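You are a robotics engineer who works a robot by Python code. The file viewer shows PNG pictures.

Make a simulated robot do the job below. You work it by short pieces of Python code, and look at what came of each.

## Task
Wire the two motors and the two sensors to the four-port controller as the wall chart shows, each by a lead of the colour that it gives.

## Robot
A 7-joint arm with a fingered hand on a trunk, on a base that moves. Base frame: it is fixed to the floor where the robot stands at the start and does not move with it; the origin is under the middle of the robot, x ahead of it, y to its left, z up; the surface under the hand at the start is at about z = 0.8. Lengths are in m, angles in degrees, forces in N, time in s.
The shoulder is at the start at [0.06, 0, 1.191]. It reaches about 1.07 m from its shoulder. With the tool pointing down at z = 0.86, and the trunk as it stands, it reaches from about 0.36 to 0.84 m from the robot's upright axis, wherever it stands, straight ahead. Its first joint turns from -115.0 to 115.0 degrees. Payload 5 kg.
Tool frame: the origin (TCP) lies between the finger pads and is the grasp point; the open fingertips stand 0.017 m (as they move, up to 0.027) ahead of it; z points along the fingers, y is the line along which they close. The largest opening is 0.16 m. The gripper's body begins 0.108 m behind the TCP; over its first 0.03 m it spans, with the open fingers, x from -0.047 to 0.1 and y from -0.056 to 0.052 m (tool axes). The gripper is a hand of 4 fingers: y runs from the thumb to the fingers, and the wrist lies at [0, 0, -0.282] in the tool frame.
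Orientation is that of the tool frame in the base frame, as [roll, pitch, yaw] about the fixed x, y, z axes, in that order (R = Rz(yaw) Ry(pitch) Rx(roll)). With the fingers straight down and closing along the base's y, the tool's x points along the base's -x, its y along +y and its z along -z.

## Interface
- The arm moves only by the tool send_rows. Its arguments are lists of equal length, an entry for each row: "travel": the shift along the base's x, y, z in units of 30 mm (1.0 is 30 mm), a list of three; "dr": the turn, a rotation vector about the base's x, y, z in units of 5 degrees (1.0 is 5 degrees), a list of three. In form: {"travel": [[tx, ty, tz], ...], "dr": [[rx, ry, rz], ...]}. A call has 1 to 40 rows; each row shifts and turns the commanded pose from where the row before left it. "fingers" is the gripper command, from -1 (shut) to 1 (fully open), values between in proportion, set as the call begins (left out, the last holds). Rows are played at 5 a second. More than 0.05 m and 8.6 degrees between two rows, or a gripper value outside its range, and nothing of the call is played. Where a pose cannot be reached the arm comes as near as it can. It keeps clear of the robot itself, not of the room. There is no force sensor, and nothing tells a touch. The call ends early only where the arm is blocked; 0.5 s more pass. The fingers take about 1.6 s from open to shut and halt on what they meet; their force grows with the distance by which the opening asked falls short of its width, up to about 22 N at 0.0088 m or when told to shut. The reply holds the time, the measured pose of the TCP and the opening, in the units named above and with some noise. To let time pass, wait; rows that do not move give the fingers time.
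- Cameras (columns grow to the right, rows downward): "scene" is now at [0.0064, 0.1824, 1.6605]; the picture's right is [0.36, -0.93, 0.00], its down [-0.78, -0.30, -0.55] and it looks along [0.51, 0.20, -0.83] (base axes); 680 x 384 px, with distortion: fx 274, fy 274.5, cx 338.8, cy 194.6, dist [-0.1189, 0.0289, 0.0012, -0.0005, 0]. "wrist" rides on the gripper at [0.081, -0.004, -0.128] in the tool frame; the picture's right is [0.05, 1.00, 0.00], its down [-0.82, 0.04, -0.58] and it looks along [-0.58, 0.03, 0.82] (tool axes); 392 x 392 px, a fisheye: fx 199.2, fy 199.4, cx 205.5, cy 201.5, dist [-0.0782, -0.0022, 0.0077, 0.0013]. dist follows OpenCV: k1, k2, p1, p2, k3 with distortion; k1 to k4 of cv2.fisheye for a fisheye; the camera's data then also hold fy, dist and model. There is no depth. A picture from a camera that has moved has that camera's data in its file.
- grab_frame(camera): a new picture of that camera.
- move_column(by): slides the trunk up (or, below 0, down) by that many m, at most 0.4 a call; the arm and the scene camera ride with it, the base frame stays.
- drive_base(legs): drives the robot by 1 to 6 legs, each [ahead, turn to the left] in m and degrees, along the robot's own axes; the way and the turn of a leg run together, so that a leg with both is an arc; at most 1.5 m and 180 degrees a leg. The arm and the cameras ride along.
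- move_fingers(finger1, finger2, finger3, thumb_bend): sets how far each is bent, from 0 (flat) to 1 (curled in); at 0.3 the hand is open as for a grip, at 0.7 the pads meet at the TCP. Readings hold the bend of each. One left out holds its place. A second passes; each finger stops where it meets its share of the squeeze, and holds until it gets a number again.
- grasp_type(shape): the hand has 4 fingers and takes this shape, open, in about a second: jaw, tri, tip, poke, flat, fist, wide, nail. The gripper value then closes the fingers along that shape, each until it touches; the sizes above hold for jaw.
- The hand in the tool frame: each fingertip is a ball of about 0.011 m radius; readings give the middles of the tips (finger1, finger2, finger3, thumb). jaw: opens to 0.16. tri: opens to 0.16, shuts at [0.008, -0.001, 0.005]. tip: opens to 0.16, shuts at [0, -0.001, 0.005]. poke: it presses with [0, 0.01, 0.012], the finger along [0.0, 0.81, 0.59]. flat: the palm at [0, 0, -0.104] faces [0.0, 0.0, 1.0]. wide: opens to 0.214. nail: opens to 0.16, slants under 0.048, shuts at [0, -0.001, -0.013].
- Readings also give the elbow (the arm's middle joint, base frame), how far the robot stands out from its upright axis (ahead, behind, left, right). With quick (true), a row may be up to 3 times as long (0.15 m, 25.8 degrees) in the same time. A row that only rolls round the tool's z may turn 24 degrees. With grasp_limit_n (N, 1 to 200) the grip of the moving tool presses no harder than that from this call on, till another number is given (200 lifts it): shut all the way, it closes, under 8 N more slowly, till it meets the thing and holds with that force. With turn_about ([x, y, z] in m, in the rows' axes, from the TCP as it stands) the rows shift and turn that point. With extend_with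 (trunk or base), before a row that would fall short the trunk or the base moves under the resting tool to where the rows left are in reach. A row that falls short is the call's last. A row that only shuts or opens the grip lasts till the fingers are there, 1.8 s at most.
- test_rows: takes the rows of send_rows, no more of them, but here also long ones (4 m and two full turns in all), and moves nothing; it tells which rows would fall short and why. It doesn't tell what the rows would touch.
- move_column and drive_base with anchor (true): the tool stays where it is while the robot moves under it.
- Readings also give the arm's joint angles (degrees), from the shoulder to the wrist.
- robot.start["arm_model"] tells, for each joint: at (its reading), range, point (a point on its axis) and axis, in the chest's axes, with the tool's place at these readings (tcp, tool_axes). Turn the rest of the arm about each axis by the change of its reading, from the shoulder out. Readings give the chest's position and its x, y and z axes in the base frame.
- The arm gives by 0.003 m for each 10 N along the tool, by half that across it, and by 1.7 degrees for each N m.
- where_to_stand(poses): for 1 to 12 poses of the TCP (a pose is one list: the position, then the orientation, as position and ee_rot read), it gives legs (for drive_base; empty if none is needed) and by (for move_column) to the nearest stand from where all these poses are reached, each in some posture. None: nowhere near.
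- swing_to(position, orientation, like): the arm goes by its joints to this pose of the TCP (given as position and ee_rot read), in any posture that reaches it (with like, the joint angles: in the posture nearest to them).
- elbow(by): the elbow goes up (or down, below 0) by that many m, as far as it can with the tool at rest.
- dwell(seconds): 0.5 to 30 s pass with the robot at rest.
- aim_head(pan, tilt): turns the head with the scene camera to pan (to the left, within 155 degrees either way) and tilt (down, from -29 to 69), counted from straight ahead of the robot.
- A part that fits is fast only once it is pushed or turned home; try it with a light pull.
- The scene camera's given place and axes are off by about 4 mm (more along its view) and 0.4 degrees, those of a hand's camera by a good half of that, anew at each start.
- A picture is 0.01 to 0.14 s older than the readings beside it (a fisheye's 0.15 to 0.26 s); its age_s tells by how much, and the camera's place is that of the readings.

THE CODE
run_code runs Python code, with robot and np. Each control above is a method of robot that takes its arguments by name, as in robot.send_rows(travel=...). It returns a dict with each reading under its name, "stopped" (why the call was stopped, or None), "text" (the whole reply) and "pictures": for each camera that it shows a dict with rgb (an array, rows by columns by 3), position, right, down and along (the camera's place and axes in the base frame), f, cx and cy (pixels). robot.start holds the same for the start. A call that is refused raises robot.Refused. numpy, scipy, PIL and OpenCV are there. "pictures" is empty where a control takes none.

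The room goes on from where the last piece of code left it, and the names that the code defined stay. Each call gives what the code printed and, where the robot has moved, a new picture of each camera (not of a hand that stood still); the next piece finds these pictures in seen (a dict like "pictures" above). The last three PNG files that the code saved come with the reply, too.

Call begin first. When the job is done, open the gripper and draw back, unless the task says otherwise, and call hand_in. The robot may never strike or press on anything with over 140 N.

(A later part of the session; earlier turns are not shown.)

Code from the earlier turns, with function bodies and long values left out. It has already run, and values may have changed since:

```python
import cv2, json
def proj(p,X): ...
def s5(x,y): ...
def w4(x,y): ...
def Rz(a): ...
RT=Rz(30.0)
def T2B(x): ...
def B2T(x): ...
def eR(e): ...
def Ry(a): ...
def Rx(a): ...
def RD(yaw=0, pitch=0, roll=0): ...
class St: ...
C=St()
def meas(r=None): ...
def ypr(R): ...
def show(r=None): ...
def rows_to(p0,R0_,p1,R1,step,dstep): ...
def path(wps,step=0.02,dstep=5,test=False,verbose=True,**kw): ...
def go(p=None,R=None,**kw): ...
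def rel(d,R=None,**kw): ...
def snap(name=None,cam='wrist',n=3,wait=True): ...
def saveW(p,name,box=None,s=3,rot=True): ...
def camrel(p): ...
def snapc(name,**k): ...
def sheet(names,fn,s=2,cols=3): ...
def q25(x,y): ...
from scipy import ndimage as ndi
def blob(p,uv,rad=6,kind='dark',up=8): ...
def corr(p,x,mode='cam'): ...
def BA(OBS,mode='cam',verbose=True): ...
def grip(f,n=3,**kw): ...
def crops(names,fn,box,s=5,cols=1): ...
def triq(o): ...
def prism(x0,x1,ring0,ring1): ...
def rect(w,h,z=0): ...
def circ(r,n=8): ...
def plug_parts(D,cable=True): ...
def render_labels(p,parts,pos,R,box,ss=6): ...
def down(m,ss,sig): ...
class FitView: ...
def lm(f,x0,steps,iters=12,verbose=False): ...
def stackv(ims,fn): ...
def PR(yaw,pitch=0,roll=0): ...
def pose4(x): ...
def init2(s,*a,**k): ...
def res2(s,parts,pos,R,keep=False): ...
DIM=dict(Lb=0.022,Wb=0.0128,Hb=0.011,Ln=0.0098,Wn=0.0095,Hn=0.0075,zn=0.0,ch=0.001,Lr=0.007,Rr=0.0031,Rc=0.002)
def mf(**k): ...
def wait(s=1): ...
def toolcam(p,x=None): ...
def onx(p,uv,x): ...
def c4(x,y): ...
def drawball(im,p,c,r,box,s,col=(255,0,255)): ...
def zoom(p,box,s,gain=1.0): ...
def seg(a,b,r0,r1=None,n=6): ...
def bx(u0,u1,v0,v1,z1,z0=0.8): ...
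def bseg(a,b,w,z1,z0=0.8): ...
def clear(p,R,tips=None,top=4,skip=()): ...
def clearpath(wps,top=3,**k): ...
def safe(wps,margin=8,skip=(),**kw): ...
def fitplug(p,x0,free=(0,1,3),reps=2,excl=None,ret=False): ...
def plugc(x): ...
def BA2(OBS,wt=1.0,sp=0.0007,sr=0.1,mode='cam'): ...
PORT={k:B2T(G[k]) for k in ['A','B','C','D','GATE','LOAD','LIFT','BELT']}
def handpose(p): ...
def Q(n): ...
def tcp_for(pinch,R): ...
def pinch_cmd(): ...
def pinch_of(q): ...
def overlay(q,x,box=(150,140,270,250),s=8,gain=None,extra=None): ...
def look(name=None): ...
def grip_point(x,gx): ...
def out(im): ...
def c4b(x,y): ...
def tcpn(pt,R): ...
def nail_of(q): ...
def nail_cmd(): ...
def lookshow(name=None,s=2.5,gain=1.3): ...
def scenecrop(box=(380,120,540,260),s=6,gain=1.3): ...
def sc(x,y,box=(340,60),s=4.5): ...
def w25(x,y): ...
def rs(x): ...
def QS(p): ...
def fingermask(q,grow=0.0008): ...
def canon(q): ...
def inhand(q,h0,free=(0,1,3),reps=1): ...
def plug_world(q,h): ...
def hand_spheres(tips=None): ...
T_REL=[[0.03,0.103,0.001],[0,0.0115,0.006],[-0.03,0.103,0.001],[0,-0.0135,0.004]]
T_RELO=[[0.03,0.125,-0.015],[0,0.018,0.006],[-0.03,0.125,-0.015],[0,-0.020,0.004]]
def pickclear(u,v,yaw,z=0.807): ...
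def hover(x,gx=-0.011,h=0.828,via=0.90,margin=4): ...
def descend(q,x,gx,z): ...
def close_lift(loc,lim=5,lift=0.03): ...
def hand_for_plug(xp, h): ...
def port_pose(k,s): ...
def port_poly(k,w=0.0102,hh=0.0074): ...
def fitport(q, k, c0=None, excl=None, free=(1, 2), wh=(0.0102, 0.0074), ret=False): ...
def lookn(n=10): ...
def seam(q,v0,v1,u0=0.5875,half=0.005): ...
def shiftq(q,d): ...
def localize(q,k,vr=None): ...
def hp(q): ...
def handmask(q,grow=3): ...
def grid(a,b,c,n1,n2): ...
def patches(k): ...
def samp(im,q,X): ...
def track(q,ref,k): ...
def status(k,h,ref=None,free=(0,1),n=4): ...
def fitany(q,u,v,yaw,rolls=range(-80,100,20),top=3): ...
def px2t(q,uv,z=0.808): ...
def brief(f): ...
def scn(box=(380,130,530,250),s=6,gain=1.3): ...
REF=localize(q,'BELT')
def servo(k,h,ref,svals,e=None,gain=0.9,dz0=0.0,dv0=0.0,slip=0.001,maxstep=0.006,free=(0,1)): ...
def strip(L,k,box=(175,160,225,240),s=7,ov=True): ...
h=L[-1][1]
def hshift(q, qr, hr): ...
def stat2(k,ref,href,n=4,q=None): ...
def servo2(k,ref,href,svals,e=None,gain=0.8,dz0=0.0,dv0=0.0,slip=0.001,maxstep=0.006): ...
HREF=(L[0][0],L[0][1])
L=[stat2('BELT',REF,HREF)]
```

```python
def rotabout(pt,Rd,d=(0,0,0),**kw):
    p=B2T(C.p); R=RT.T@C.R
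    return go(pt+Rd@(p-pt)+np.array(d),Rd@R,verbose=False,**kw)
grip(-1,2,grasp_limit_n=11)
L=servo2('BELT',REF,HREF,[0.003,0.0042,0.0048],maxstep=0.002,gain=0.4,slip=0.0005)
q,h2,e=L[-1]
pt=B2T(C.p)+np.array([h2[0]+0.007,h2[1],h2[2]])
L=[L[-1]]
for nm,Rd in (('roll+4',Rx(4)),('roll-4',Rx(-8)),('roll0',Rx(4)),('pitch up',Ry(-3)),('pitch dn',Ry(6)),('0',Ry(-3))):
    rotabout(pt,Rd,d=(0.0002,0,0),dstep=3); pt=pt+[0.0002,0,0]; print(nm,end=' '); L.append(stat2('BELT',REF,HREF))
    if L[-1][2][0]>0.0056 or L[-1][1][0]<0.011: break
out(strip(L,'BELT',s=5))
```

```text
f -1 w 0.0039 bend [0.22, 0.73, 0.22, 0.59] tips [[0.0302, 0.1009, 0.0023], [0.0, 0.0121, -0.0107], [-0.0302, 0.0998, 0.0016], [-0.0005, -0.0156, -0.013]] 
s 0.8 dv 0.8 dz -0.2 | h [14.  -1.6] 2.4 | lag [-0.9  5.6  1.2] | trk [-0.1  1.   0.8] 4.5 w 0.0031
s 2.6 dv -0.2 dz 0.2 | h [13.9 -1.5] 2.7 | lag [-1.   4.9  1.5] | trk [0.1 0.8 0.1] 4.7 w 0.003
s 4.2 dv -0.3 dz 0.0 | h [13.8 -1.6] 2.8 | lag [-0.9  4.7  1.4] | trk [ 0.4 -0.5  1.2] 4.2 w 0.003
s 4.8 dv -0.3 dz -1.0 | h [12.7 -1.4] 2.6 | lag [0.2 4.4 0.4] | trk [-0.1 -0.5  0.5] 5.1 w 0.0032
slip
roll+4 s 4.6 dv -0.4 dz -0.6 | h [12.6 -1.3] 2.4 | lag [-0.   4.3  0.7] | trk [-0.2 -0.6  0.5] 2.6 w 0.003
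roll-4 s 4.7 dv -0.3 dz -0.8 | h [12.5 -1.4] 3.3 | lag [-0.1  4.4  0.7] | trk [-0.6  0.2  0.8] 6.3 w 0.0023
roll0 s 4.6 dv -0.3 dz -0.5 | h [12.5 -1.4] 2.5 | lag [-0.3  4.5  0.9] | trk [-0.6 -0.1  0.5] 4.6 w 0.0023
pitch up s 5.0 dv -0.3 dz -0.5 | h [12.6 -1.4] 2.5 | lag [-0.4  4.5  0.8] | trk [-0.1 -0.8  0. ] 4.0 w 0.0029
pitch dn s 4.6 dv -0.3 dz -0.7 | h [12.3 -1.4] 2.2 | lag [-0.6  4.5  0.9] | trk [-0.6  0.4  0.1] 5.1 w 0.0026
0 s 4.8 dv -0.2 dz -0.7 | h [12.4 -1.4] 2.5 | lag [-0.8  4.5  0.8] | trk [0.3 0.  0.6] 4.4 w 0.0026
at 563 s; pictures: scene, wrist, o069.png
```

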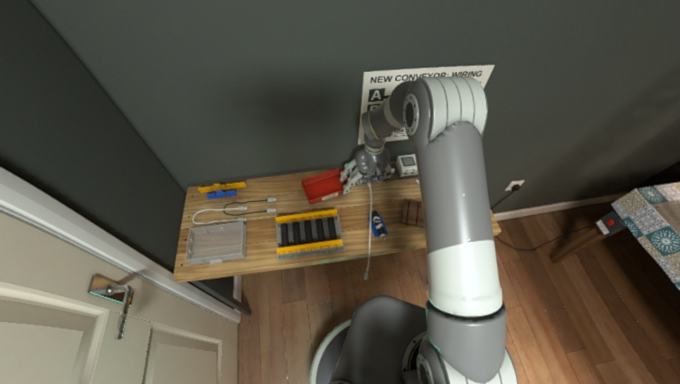

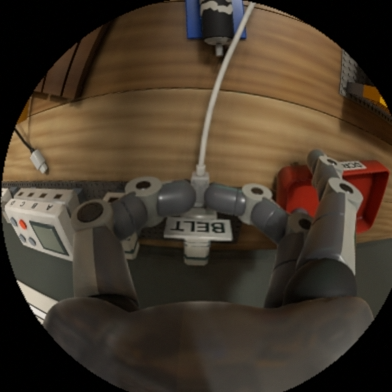

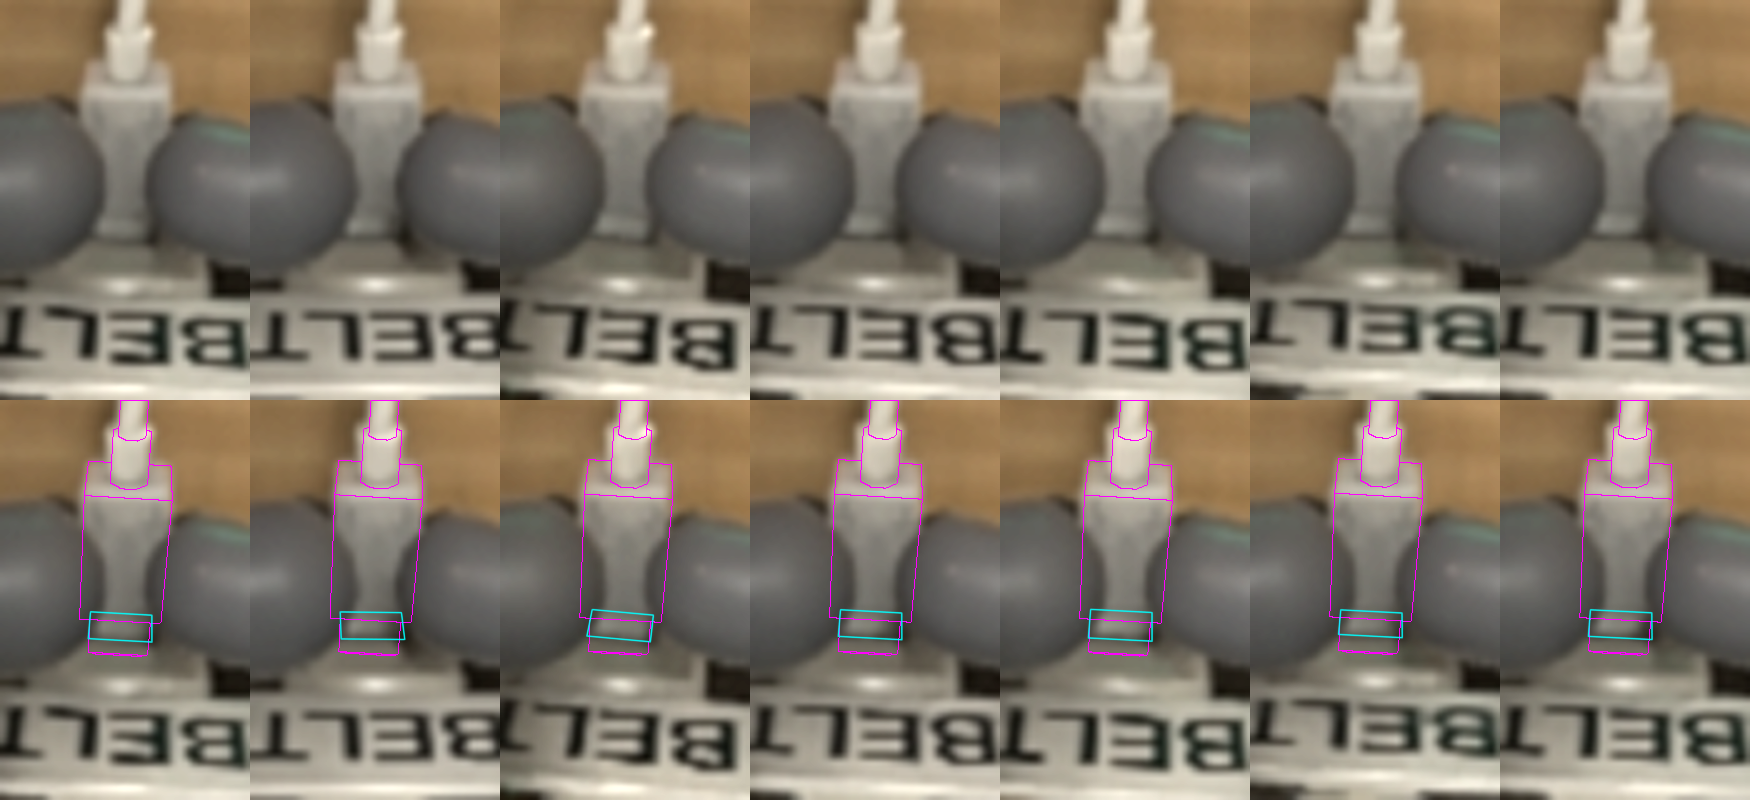

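```python
rel([0,0,0.0004],verbose=False)
L=[stat2('BELT',REF,HREF)]
grip(-0.85,3); L.append(stat2('BELT',REF,HREF))
wait(2); L.append(stat2('BELT',REF,HREF))
out(strip(L,'BELT',box=(170,140,230,240),s=7))
```

```text
s 4.7 dv -0.3 dz -0.4 | h [12.4 -1.4] 2.3 | lag [-0.8  4.5  0.7] | trk [0.2 0.  0.6] 4.4 w 0.0026
f -0.85 w 0.012 bend [0.02, 0.72, 0.02, 0.58] tips [[0.0297, 0.1246, -0.0139], [-0.0003, 0.017, -0.0107], [-0.0306, 0.1228, -0.0132], [-0.0002, -0.019, -0.0144]] 
s 4.4 dv -0.2 dz 0.3 | h [12.1 -1.5] 2.4 | lag [-0.8  4.7  1.3] | trk [-0.4 -0.  -0.3] 4.3 w 0.0127
w 0.0127 bend [0.02, 0.72, 0.02, 0.58] tips [[0.0293, 0.1243, -0.0151], [0.0005, 0.0165, -0.0126], [-0.03, 0.1223, -0.0125], [-0.0002, -0.019, -0.0144]]
s 4.4 dv -0.2 dz 0.3 | h [12.  -1.5] 2.4 | lag [-0.8  4.7  1.4] | trk [-0.4 -0.  -0.2] 4.4 w 0.0127
at 569 s; pictures: scene, wrist, o070.png
```

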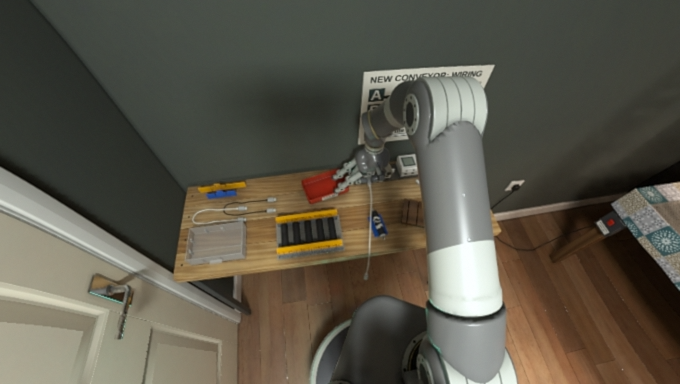

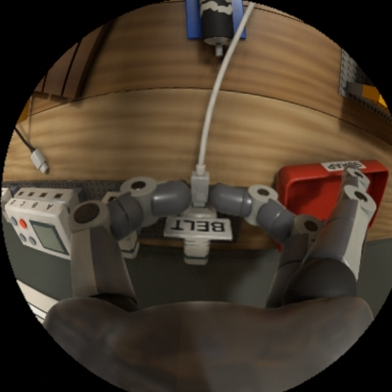

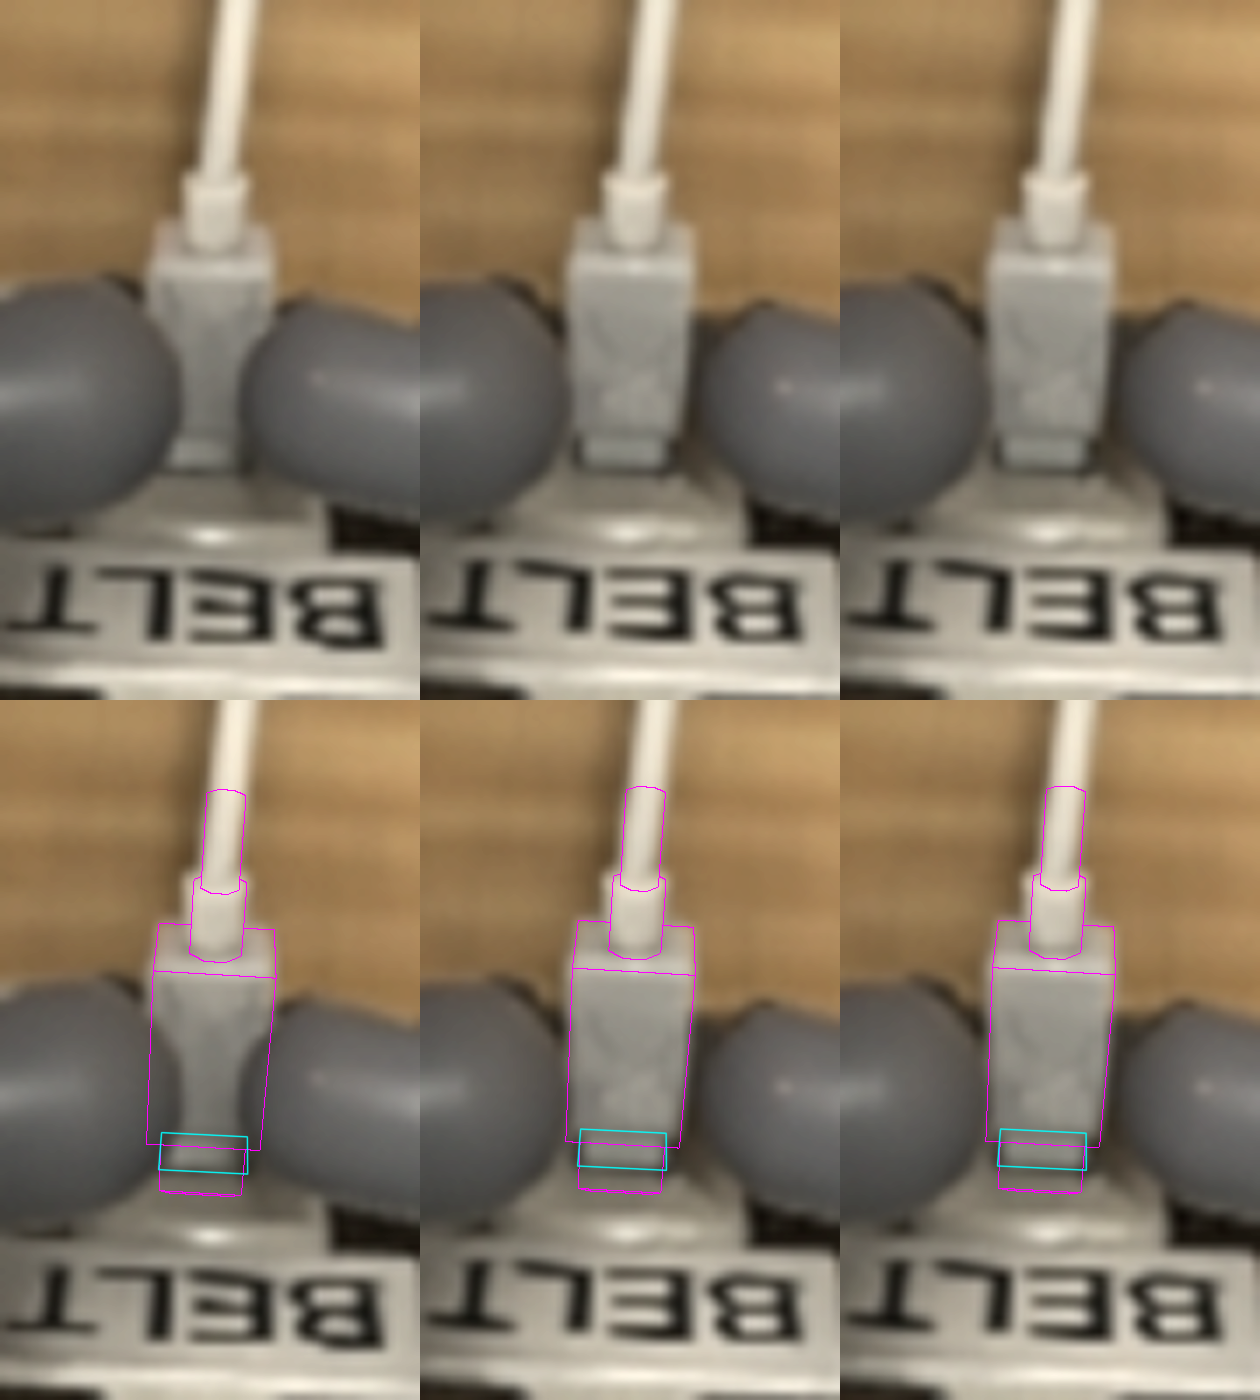

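```python
qf,hf,e=L[-1]; XF=plug_world(qf,hf); print(XF)
grip(-0.78,2)
rel([-0.002,0,0.02],step=0.004,verbose=False)
safe([([0.62,-0.047,0.92],None,0.01)],margin=2)
C.last=robot.grasp_type(shape='tip'); grip(-0.72,5)
RH=RD(-0.3,20,20)
XF=port_pose('BELT',0.0044)
pin=XF[:3]+[-0.022-0.0083,0,0]
for T in (T_REL,T_RELO,None): print(clear(tcp_for(pin,RH),RH,T))
for k in PORT:
    p_=port_pose(k,0.0093)[:3]+[-0.0303,0,0]; print(k,[clear(tcp_for(p_,RH),RH,T,top=1) for T in(T_REL,T_RELO)])
safe([(tcp_for(pin+[-0.012,-0.006,0.05],RH),RH,0.008),(tcp_for(pin+[-0.005,-0.003,0.02],RH),RH,0.005)],margin=3,dstep=4)
q=lookn(8); REF2=localize(q,'BELT')
x,rms,fv=fitplug(REF2,XF,free=(0,1),excl=fingermask(q)); print(x,rms,pinch_of(REF2),pin)
out(overlay(REF2,XF,box=(150,120,260,240),s=7,extra=[port_poly('BELT')]))
```

```text
[ 0.6743 -0.0472  0.8364 -0.4461 -0.2434  0.2503]
f -0.78 w 0.017 bend [0.02, 0.71, 0.02, 0.56] tips [[0.0293, 0.1243, -0.0151], [0.0003, 0.0202, -0.0117], [-0.03, 0.1223, -0.0125], [-0.0001, -0.0205, -0.0141]] 
clear [(14.0, 'thtip', 'BELTlab'), (15.4, 'th', 'BELTlab')]
t 573.0 uvz [ 0.6194 -0.0413  0.9212] ypr [ 0.8 -0.2  0.3] cmd [ 0.62  -0.047  0.92 ] w 0.0171 J [-26.7, 39.0, 2.6, 98.7, -15.1, 49.5, -103.5] stop None
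f -0.72 w 0.0226 bend [0.01, 0.65, 0.01, 0.64] tips [[0.0293, 0.1249, -0.0158], [-0.0001, 0.0216, 0.0058], [-0.0296, 0.1241, -0.0152], [-0.0003, -0.0244, 0.0037]] 
[(17.4, 'thtip', 'table'), (23.6, 'thtip', 'BELT'), (24.8, 'f2tip', 'BELT'), (25.5, 'th', 'table')]
[(15.1, 'thtip', 'table'), (23.3, 'th', 'table'), (24.2, 'thtip', 'BELT'), (24.9, 'f2tip', 'BELT')]
[(14.0, 'thtip', 'table'), (22.2, 'th', 'table'), (25.0, 'thtip', 'BELT'), (25.2, 'f2tip', 'BELT')]
A [[(3.9, 'f3', 'LIFTlab')], [(15.1, 'thtip', 'table')]]
B [[(3.9, 'f3', 'LIFTlab')], [(15.1, 'thtip', 'table')]]
C [[(8.9, 'f3', 'LIFTlab')], [(15.1, 'thtip', 'table')]]
D [[(5.4, 'f3', 'ctrl')], [(15.1, 'thtip', 'table')]]
GATE [[(5.5, 'f3', 'ctrl')], [(15.1, 'thtip', 'table')]]
LOAD [[(3.8, 'f3', 'GATElab')], [(15.1, 'thtip', 'table')]]
LIFT [[(3.8, 'f3', 'BELTlab')], [(15.1, 'thtip', 'table')]]
BELT [[(17.4, 'thtip', 'table')], [(15.1, 'thtip', 'table')]]
clear [(29.6, 'thtip', 'BELTlab'), (30.5, 'f2tip', 'BELT')]
t 581.2 uvz [ 0.637  -0.0467  0.8625] ypr [-0.1 19.8 20.2] cmd [ 0.6372 -0.0514  0.8611] w 0.0226 J [7.1, 47.7, 29.8, 110.9, 10.7, 14.0, -122.1] stop None
localize d [-0.27 -1.8   2.04] seam sd 0.03
[ 0.6751 -0.0482  0.8361 -0.3     0.      0.    ] 10.489158037766337 [ 0.6389 -0.0477  0.8597] [ 0.6441 -0.0471  0.8361]
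at 582 s; pictures: scene, wrist, o071.png
```

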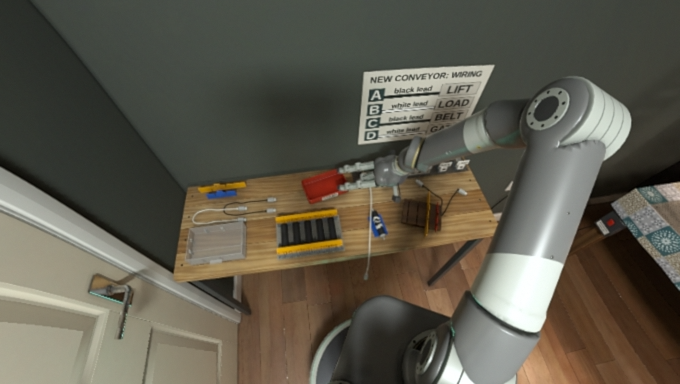

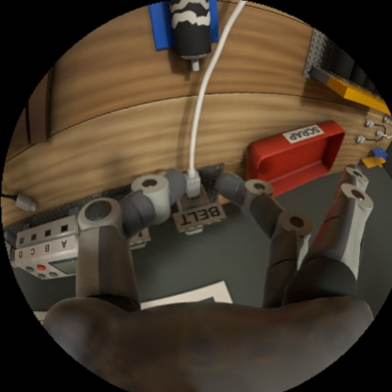

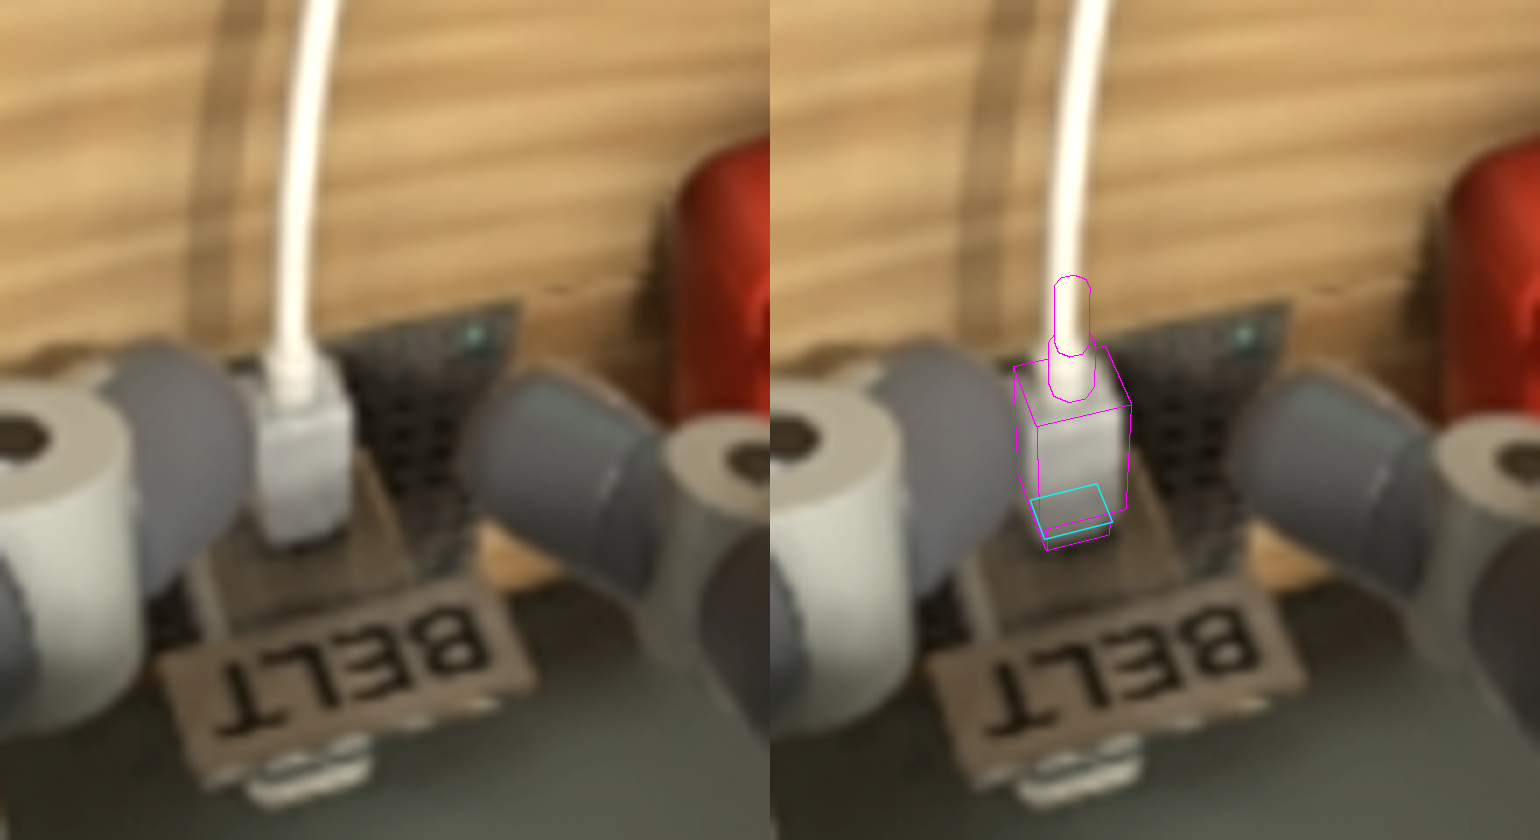

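```python
def locplug(q,X,k,verbose=True):
    x,rms,fv=fitplug(q,X,free=(0,1),excl=fingermask(q)); cam=B2T(q['position']); v=PORT[k][1]
    su,sd=seam(q,v-0.02,v+0.05)
    r=X[:3]+[-0.015,0,0]-cam; rs=np.array([0.5885,v,0.8])-cam
    A=np.array([[1,0,-r[0]/r[2]],[0,1,-r[1]/r[2]],[1,0,-rs[0]/rs[2]]]); b=np.r_[X[0]-x[0],X[1]-x[1],0.5885-su]
    W=1/np.array([0.0005,0.0002,0.0003])
    d=np.linalg.lstsq(np.vstack([A*W[:,None],np.eye(3)/0.0012]),np.r_[b*W,0,0,0],rcond=None)[0]
    if verbose: print('locplug d',np.round(d*1e3,1),'b',np.round(b*1e3,1),'rms',round(rms,1),round(sd*1e3,2))
    return shiftq(q,d)
qq=locplug(q,XF,'BELT'); print(pinch_of(qq)-pin)
for off in ([-0.002,-0.002,0.008],[0,0,0],[0,0,0]):
    rel(pin+off-pinch_of(qq),step=0.003,verbose=False)
    q=lookn(6); qq=locplug(q,XF,'BELT'); print(np.round((pinch_of(qq)-pin)*1e3,1),ypr(q['hand'][1]))
out(overlay(qq,XF,box=(150,130,260,240),s=7))
```

```text
locplug d [-0.6 -0.5  0.9] b [ 0.9 -0.2 -0.3] rms 10.6 0.05
[-0.0055  0.0007  0.0225]
locplug d [-0.3  0.2  0.7] b [ 0.8  0.5 -0.1] rms 10.5 0.04
[-1.7 -1.4  7. ] [-0.139  19.7759 20.2111]
locplug d [-0.5 -0.3  1.1] b [ 1.4  0.1 -0.1] rms 7.3 0.07
[-0.1 -0.2 -0.5] [-0.1134 19.7618 20.1768]
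locplug d [-0.8  0.   1.3] b [ 1.5  0.5 -0.3] rms 9.1 0.03
[ 0.3  0.9 -0.1] [-0.1672 19.7591 20.2428]
at 586 s; pictures: scene, wrist, o072.png
```

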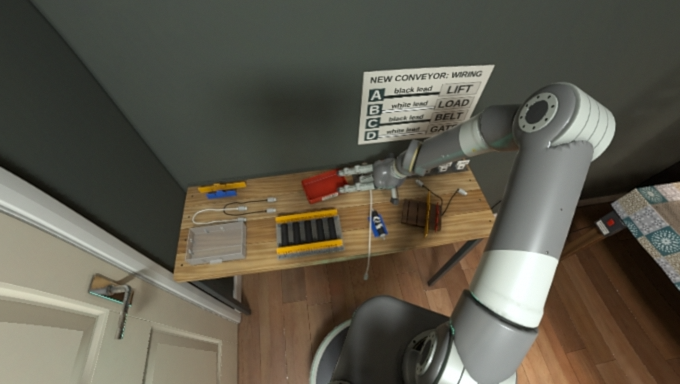

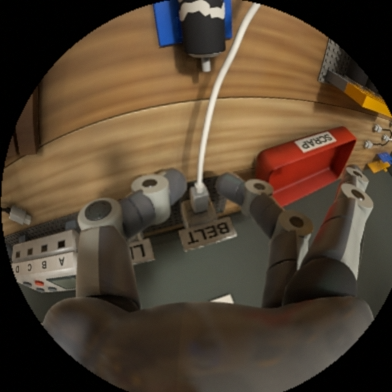

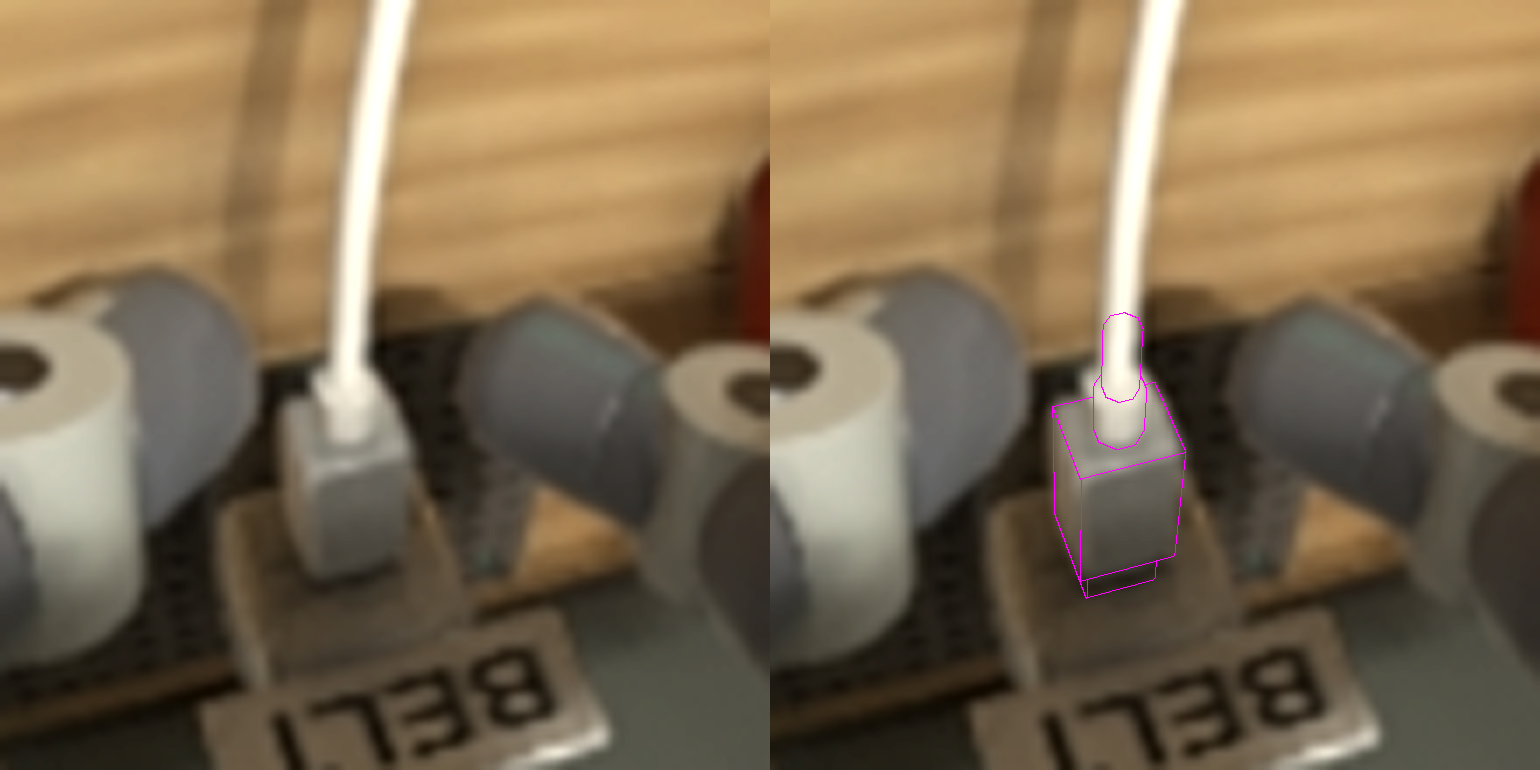

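```python
q=lookn(14)
def zl(p,box,s,g=1.0):
    sub=p['rgb'][box[1]:box[3],box[0]:box[2]].astype(np.float32)
    im=cv2.resize(sub,None,fx=s,fy=s,interpolation=cv2.INTER_LANCZOS4); lo,hi=np.percentile(sub,2),sub.max()
    return np.clip((im-lo)/(hi-lo)*255*g,0,255).astype(np.uint8)
out(np.hstack([zl(q,(185,172,217,208),18),zl(REF2,(176,158,208,194),18),zl(qf,(184,156,216,192),18)]))
```

```text
at 587 s; pictures: scene, wrist, o073.png
```

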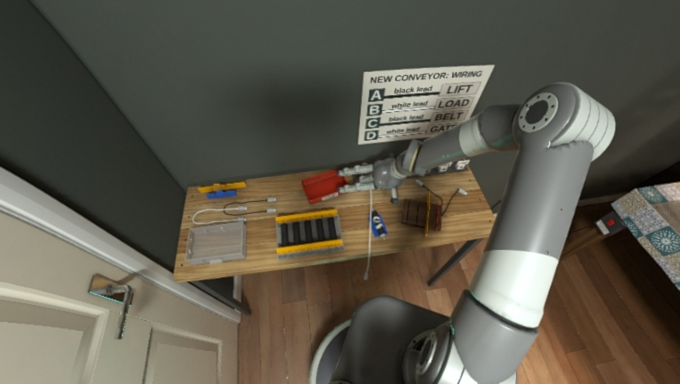

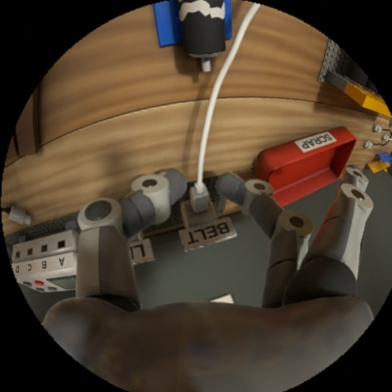

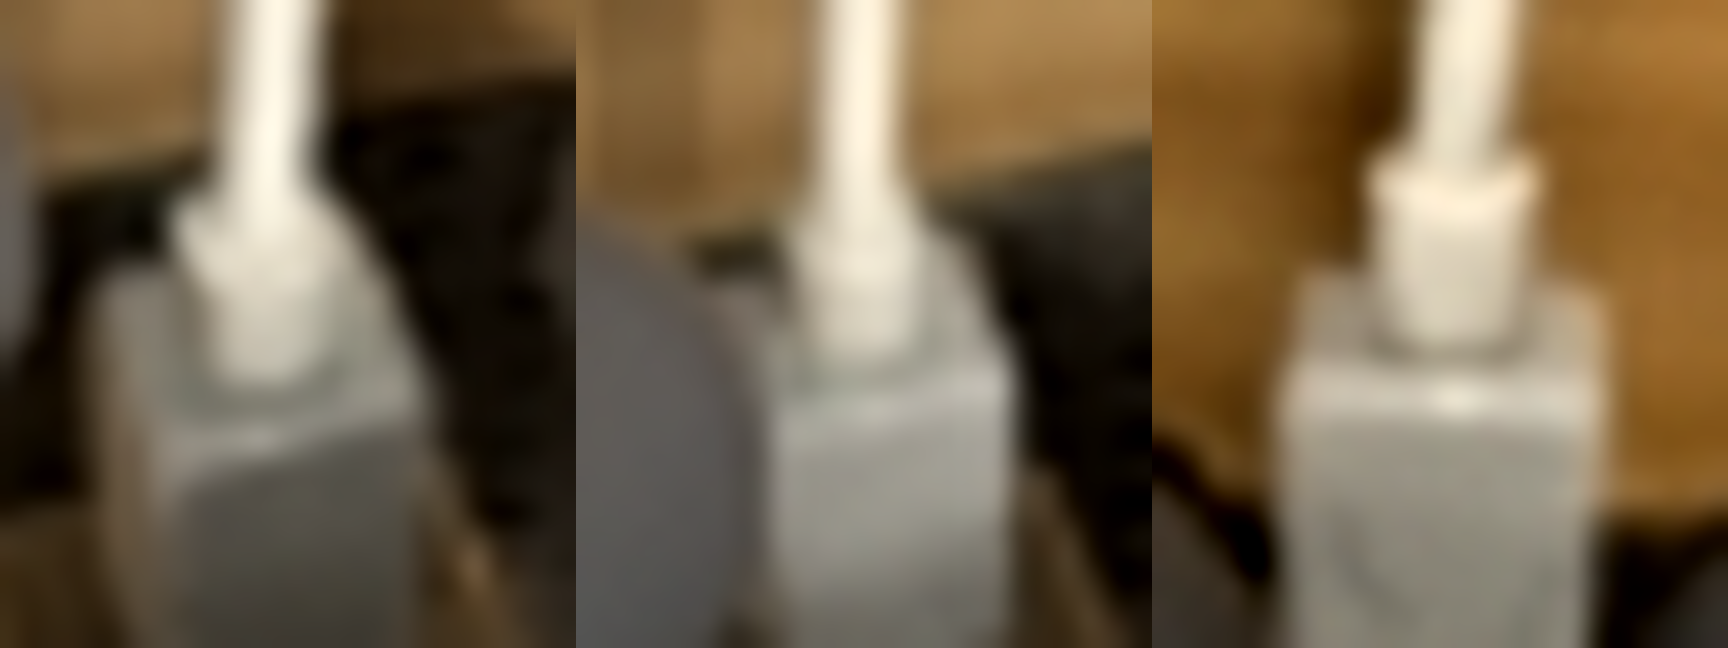

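```python
for pit,rol in ((30,0),(35,0),(40,0),(43,0),(35,4),(40,4)):
    R=RD(-0.3,pit,rol); print('pitch',pit,'roll',rol)
    for s in (0.005,0.0093):
        o=[]
        for k in PORT:
            p_=port_pose(k,s)[:3]+[-0.0300,0,0]; c=clear(tcp_for(p_,R),R,T_REL,top=1)[0]; o.append('%s %.0f %s/%s'%((k,)+c))
        print('  ',s,'; '.join(o))
R=RD(-0.3,40,0)
for k in PORT:
    p_=port_pose(k,-0.012)[:3]+[-0.0300,0,0]; print(k,clear(tcp_for(p_,R),R,T_REL,top=3))
print(path([(tcp_for(pin,R),R)],test=True))
```

```text
pitch 30 roll 0
   0.005 A 2 f3/LIFTlab; B 1 f3/LIFT; C 2 f3/LIFTlab; D 0 f3/ctrl; GATE 0 f3/ctrl; LOAD 1 f3/GATElab; LIFT 1 f3/BELTlab; BELT 15 f1/table
   0.0093 A -2 f3/LIFTlab; B -4 f3/LIFT; C -2 f3/LIFTlab; D -4 f3/ctrl; GATE -4 f3/ctrl; LOAD -3 f3/GATElab; LIFT -3 f3/BELTlab; BELT 11 f1/trayN
pitch 35 roll 0
   0.005 A 4 f3/LIFTlab; B 2 f3/LIFT; C 4 f3/LIFTlab; D 2 f3/ctrl; GATE -0 f1/yellow; LOAD 3 f3/GATElab; LIFT 3 f3/BELTlab; BELT 13 f1/table
   0.0093 A 0 f3/LIFTlab; B -2 f3/LIFT; C -1 f3/LIFTlab; D -2 f3/ctrl; GATE -2 f3/ctrl; LOAD -1 f3/GATElab; LIFT -1 f3/BELTlab; BELT 10 f1/trayN
pitch 40 roll 0
   0.005 A 6 f3/LIFTlab; B 4 f3/LIFT; C 5 f3/LIFTlab; D 4 f3/ctrl; GATE -4 f1/yellow; LOAD 5 f3/GATElab; LIFT 5 f3/BELTlab; BELT 10 f1/table
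   0.0093 A 2 f3/LIFTlab; B 0 f3/LIFT; C 1 f3/LIFTlab; D -1 f3/ctrl; GATE -0 f1/yellow; LOAD 1 f3/GATElab; LIFT 1 f3/BELTlab; BELT 9 f1/trayN
pitch 43 roll 0
   0.005 A 7 f3/LIFTlab; B 6 cam/ytab; C 6 cam/rtab; D 5 f3/ctrl; GATE -5 f1/yellow; LOAD 6 f3/GATElab; LIFT 6 f3/BELTlab; BELT 9 f1/table
   0.0093 A 3 f3/LIFTlab; B 2 f3/LIFT; C 2 f3/LIFTlab; D 1 f3/ctrl; GATE -2 f1/yellow; LOAD 2 f3/GATElab; LIFT 2 f3/BELTlab; BELT 8 f1/trayN
pitch 35 roll 4
   0.005 A 4 f3/LIFTlab; B 3 f3/LIFTlab; C 4 f3/LIFTlab; D 2 f3/ctrl; GATE 2 f3/ctrl; LOAD 3 f3/GATElab; LIFT 3 f3/BELTlab; BELT 14 f1/trayN
   0.0093 A -1 f3/LIFTlab; B -1 f3/LIFTlab; C -0 f3/LIFTlab; D -2 f3/ctrl; GATE -2 f3/ctrl; LOAD -2 f3/GATElab; LIFT -2 f3/BELTlab; BELT 10 f1/trayN
pitch 40 roll 4
   0.005 A 5 f3/LIFTlab; B 5 f3/LIFTlab; C 6 f3/LIFTlab; D 4 f3/ctrl; GATE 1 f1/yellow; LOAD 5 f3/GATElab; LIFT 5 f3/BELTlab; BELT 13 f1/trayN
   0.0093 A 1 f3/LIFTlab; B 1 f3/LIFTlab; C 2 f3/LIFTlab; D -1 f3/ctrl; GATE -0 f3/ctrl; LOAD 0 f3/GATElab; LIFT 0 f3/BELTlab; BELT 9 f1/trayN
A [(10.3, 'f1', 'table'), (19.0, 'cam', 'ytab'), (22.4, 'f3', 'LIFTlab')]
B [(10.3, 'f1', 'table'), (11.7, 'th', 'yellow'), (16.6, 'cam', 'ytab')]
C [(9.3, 'f1', 'rack'), (10.3, 'f1', 'table'), (14.6, 'cam', 'rtab')]
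D [(6.5, 'f1', 'rack'), (10.3, 'f1', 'table'), (15.3, 'f2', 'yellow')]
GATE [(-11.3, 'f1', 'yellow'), (10.3, 'f1', 'table'), (18.6, 'f1', 'red')]
LOAD [(10.3, 'f1', 'table'), (21.8, 'f3', 'GATElab'), (23.4, 'f3', 'GATE')]
LIFT [(10.3, 'f1', 'table'), (14.3, 'f1', 'roller'), (21.8, 'f3', 'BELTlab')]
BELT [(10.3, 'f1', 'table'), (18.8, 'f3', 'trayN'), (24.0, 'f2tip', 'table')]
every row is in reach
fingertips at the last pose, as now bent (base frame): [[0.485, 0.376, 0.833], [0.568, 0.304, 0.836], [0.525, 0.399, 0.871], [0.589, 0.264, 0.838]]
at 587 s; pictures: scene, wrist
```

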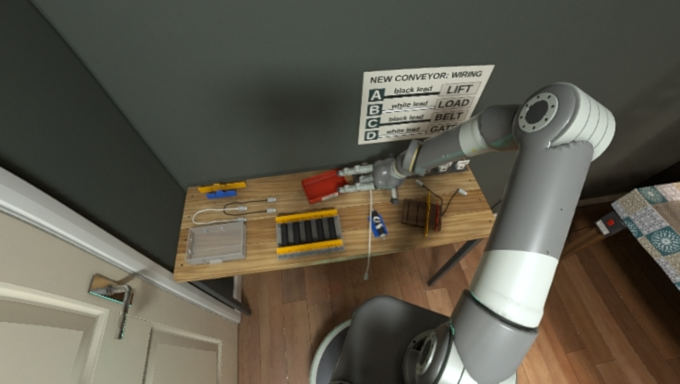

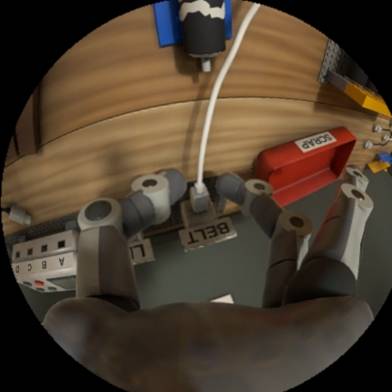

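```python
rel([-0.004,-0.004,0.02],step=0.004,verbose=False)
RH=RD(-0.3,40,0)
safe([(tcp_for(pin+[-0.015,-0.004,0.055],RT.T@C.R),None,0.008),(tcp_for(pin+[-0.015,-0.004,0.055],RH),RH,0.008),(tcp_for(pin+[-0.008,-0.004,0.022],RH),RH,0.005)],margin=3,dstep=4)
q=lookn(8); qq=locplug(q,XF,'BELT'); print(np.round((pinch_of(qq)-pin)*1e3,1))
out(overlay(qq,XF,box=(150,120,260,240),s=7,extra=[port_poly('BELT')]))
```

```text
clear [(23.8, 'f1', 'conv'), (32.4, 'thtip', 'BELTlab')]
t 592.6 uvz [ 0.6315 -0.0464  0.8626] ypr [-0.3 39.6  0. ] cmd [ 0.6325 -0.0506  0.8623] w 0.0226 J [-4.9, 44.5, 24.6, 127.5, 26.6, -35.3, -112.2] stop None
locplug d [-0.2  0.6  1.4] b [3.2 0.6 1. ] rms 5.2 0.11
[-8.9  0.9 24.5]
at 593 s; pictures: scene, wrist, o074.png
```

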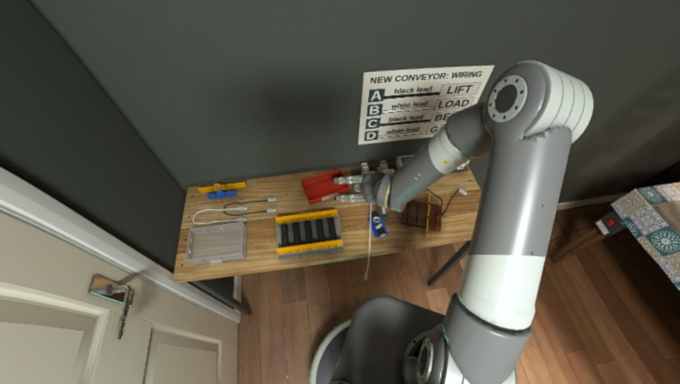

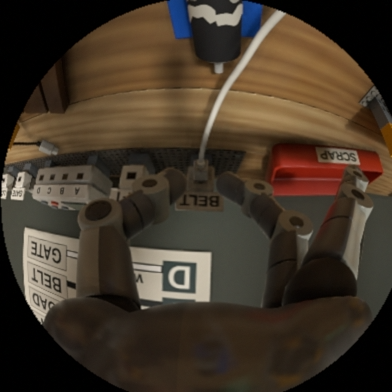

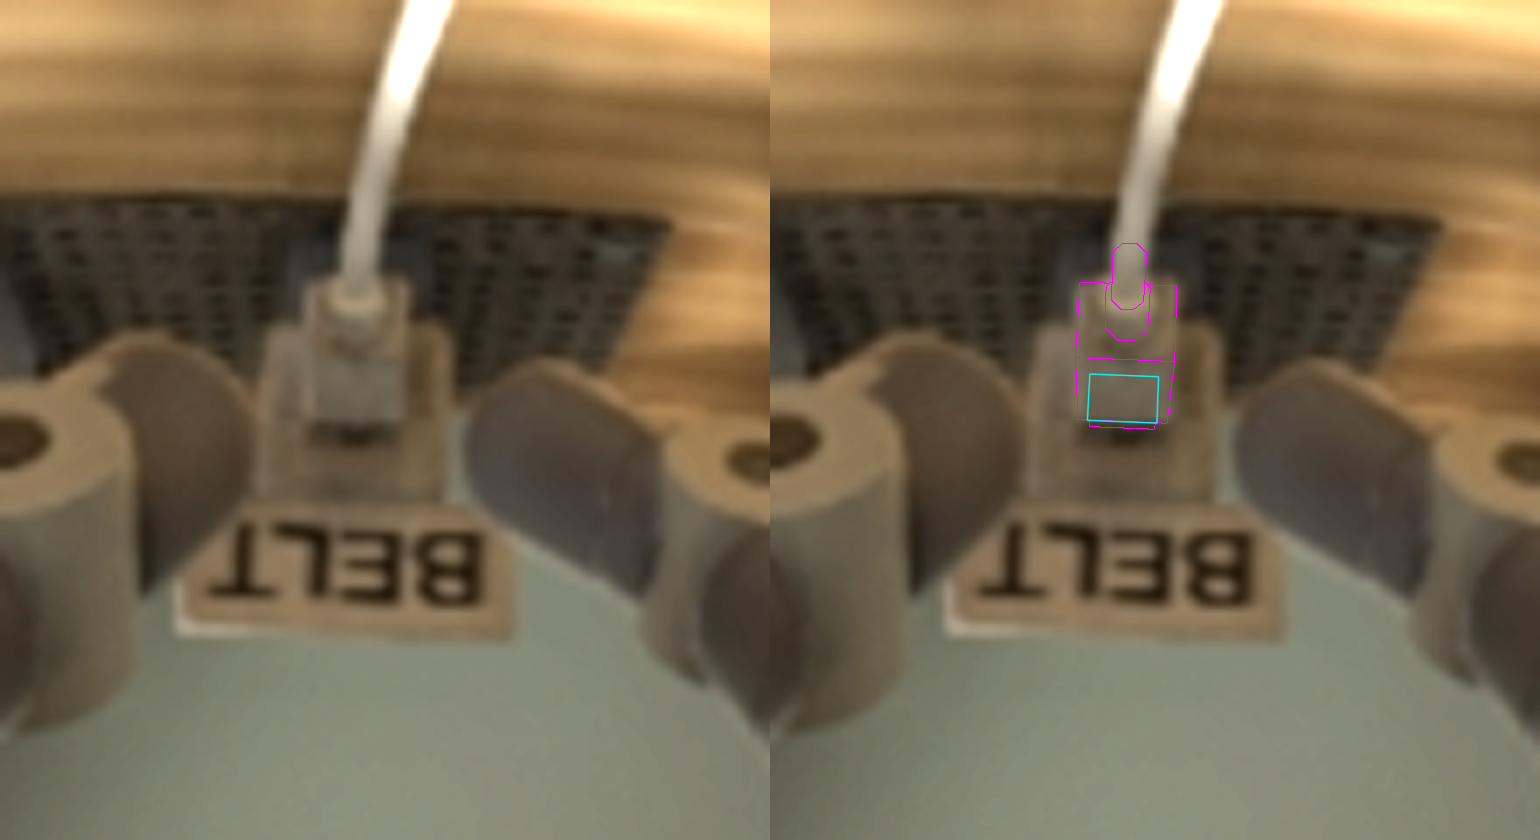

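```python
def locplug(q,X,k,verbose=True,free=(1,2)):
    x,rms,fv=fitplug(q,X,free=free,excl=fingermask(q)); cam=B2T(q['position']); v=PORT[k][1]
    su,sd=seam(q,v-0.02,v+0.05)
    r=X[:3]+[-0.015,0,0]-cam; r/=np.linalg.norm(r); rs=np.array([0.5885,v,0.8])-cam
    P_=np.eye(3)-np.outer(r,r); e=X[:3]-x[:3]
    A=np.vstack([P_/0.00025,np.array([[1,0,-rs[0]/rs[2]]])/0.0004,np.eye(3)/0.0012]); b=np.r_[P_@e/0.00025,(0.5885-su)/0.0004,0,0,0]
    d=np.linalg.lstsq(A,b,rcond=None)[0]
    if verbose: print('locplug d',np.round(d*1e3,1),'e',np.round(e*1e3,1),'seam',round((0.5885-su)*1e3,1),'rms',round(rms,1))
    return shiftq(q,d)
pin=XF[:3]+[-0.0300,0,0]
for off in ([-0.003,0,0.009],[-0.001,0,0.002],[0,0,0]):
    d=pin+off-pinch_of(qq); print(clear(B2T(C.p)+d,RH,top=2)); rel(d,step=0.003,verbose=False)
    q=lookn(8); qq=locplug(q,XF,'BELT'); print(np.round((pinch_of(qq)-pin)*1e3,1),ypr(q['hand'][1]))
out(overlay(qq,XF,box=(160,140,250,230),s=9))
```

```text
[(23.4, 'f1', 'trayN'), (25.6, 'f1', 'conv')]
locplug d [-0.7  0.9  1.1] e [0. 1. 1.] seam 0.1 rms 6.3
[-1.5  0.4  8.2] [-0.3418 39.7401 -0.0357]
[(21.7, 'f1', 'trayN'), (23.8, 'f1', 'table')]
locplug d [-0.6  0.7  1.3] e [0.  0.7 1.2] seam 0.6 rms 5.2
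[-2.  -0.9  2.6] [-0.2686 39.7703  0.0308]
[(19.4, 'f1', 'trayN'), (21.3, 'f1', 'table')]
locplug d [-0.5  0.1  0.5] e [0.  0.1 0.4] seam -0.2 rms 5.6
[ 0.   1.1 -1. ] [-0.2774 39.7144  0.0224]
at 598 s; pictures: scene, wrist, o075.png
```

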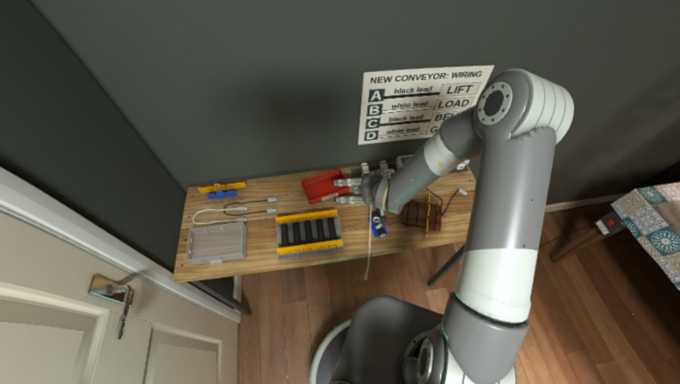

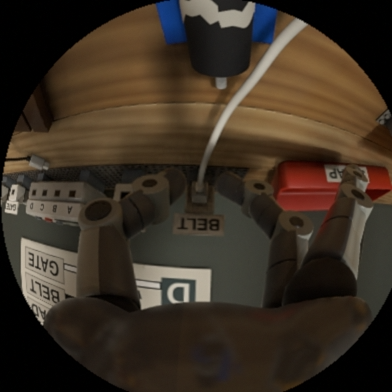

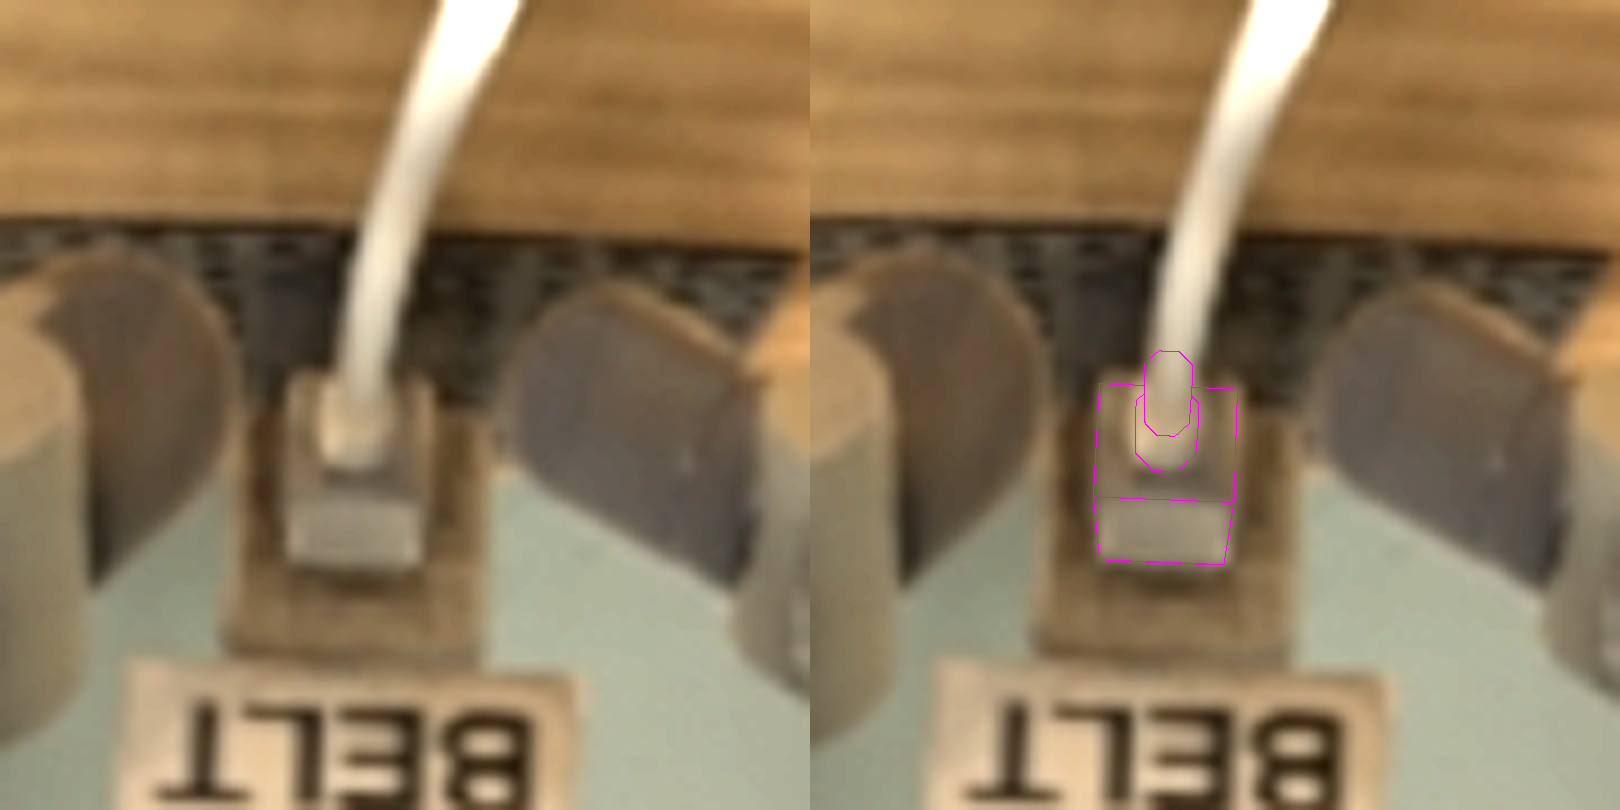

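```python
rel([0,-0.0012,0.0008],verbose=False); grip(-0.86,3)
q=lookn(8); qa_=locplug(q,XF,'BELT'); print(np.round((pinch_of(qa_)-pin)*1e3,1))
e=pinch_of(qa_)-pin
ims=[zl(q,(175,165,230,215),11)]
if np.abs(e).max()<0.0012:
    grip(-1,5,grasp_limit_n=6); q=lookn(8); qb_=locplug(q,XF,'BELT'); print(np.round((pinch_of(qb_)-pin)*1e3,1)); ims.append(zl(q,(175,165,230,215),11))
out(np.hstack(ims))
```

```text
f -0.86 w 0.0116 bend [0.01, 0.67, 0.02, 0.67] tips [[0.0293, 0.1249, -0.0158], [-0.0008, 0.0169, 0.0066], [-0.03, 0.1236, -0.0141], [0.0003, -0.0183, 0.004]] 
locplug d [-0.2  0.7  0.9] e [0.  0.7 0.9] seam 0.6 rms 7.5
[ 0.3 -0.1 -0.4]
f -1 w 0.0006 bend [0.2, 0.7, 0.2, 0.69] tips [[0.0299, 0.1041, 0.0001], [0.0001, 0.0103, 0.0068], [-0.0298, 0.1035, 0.0004], [-0.0002, -0.0136, 0.0039]] 
locplug d [0.1 0.3 0.4] e [0.  0.4 0.5] seam 0.5 rms 4.7
[ 0.1 -0.3 -0.7]
at 603 s; pictures: scene, wrist, o076.png
```

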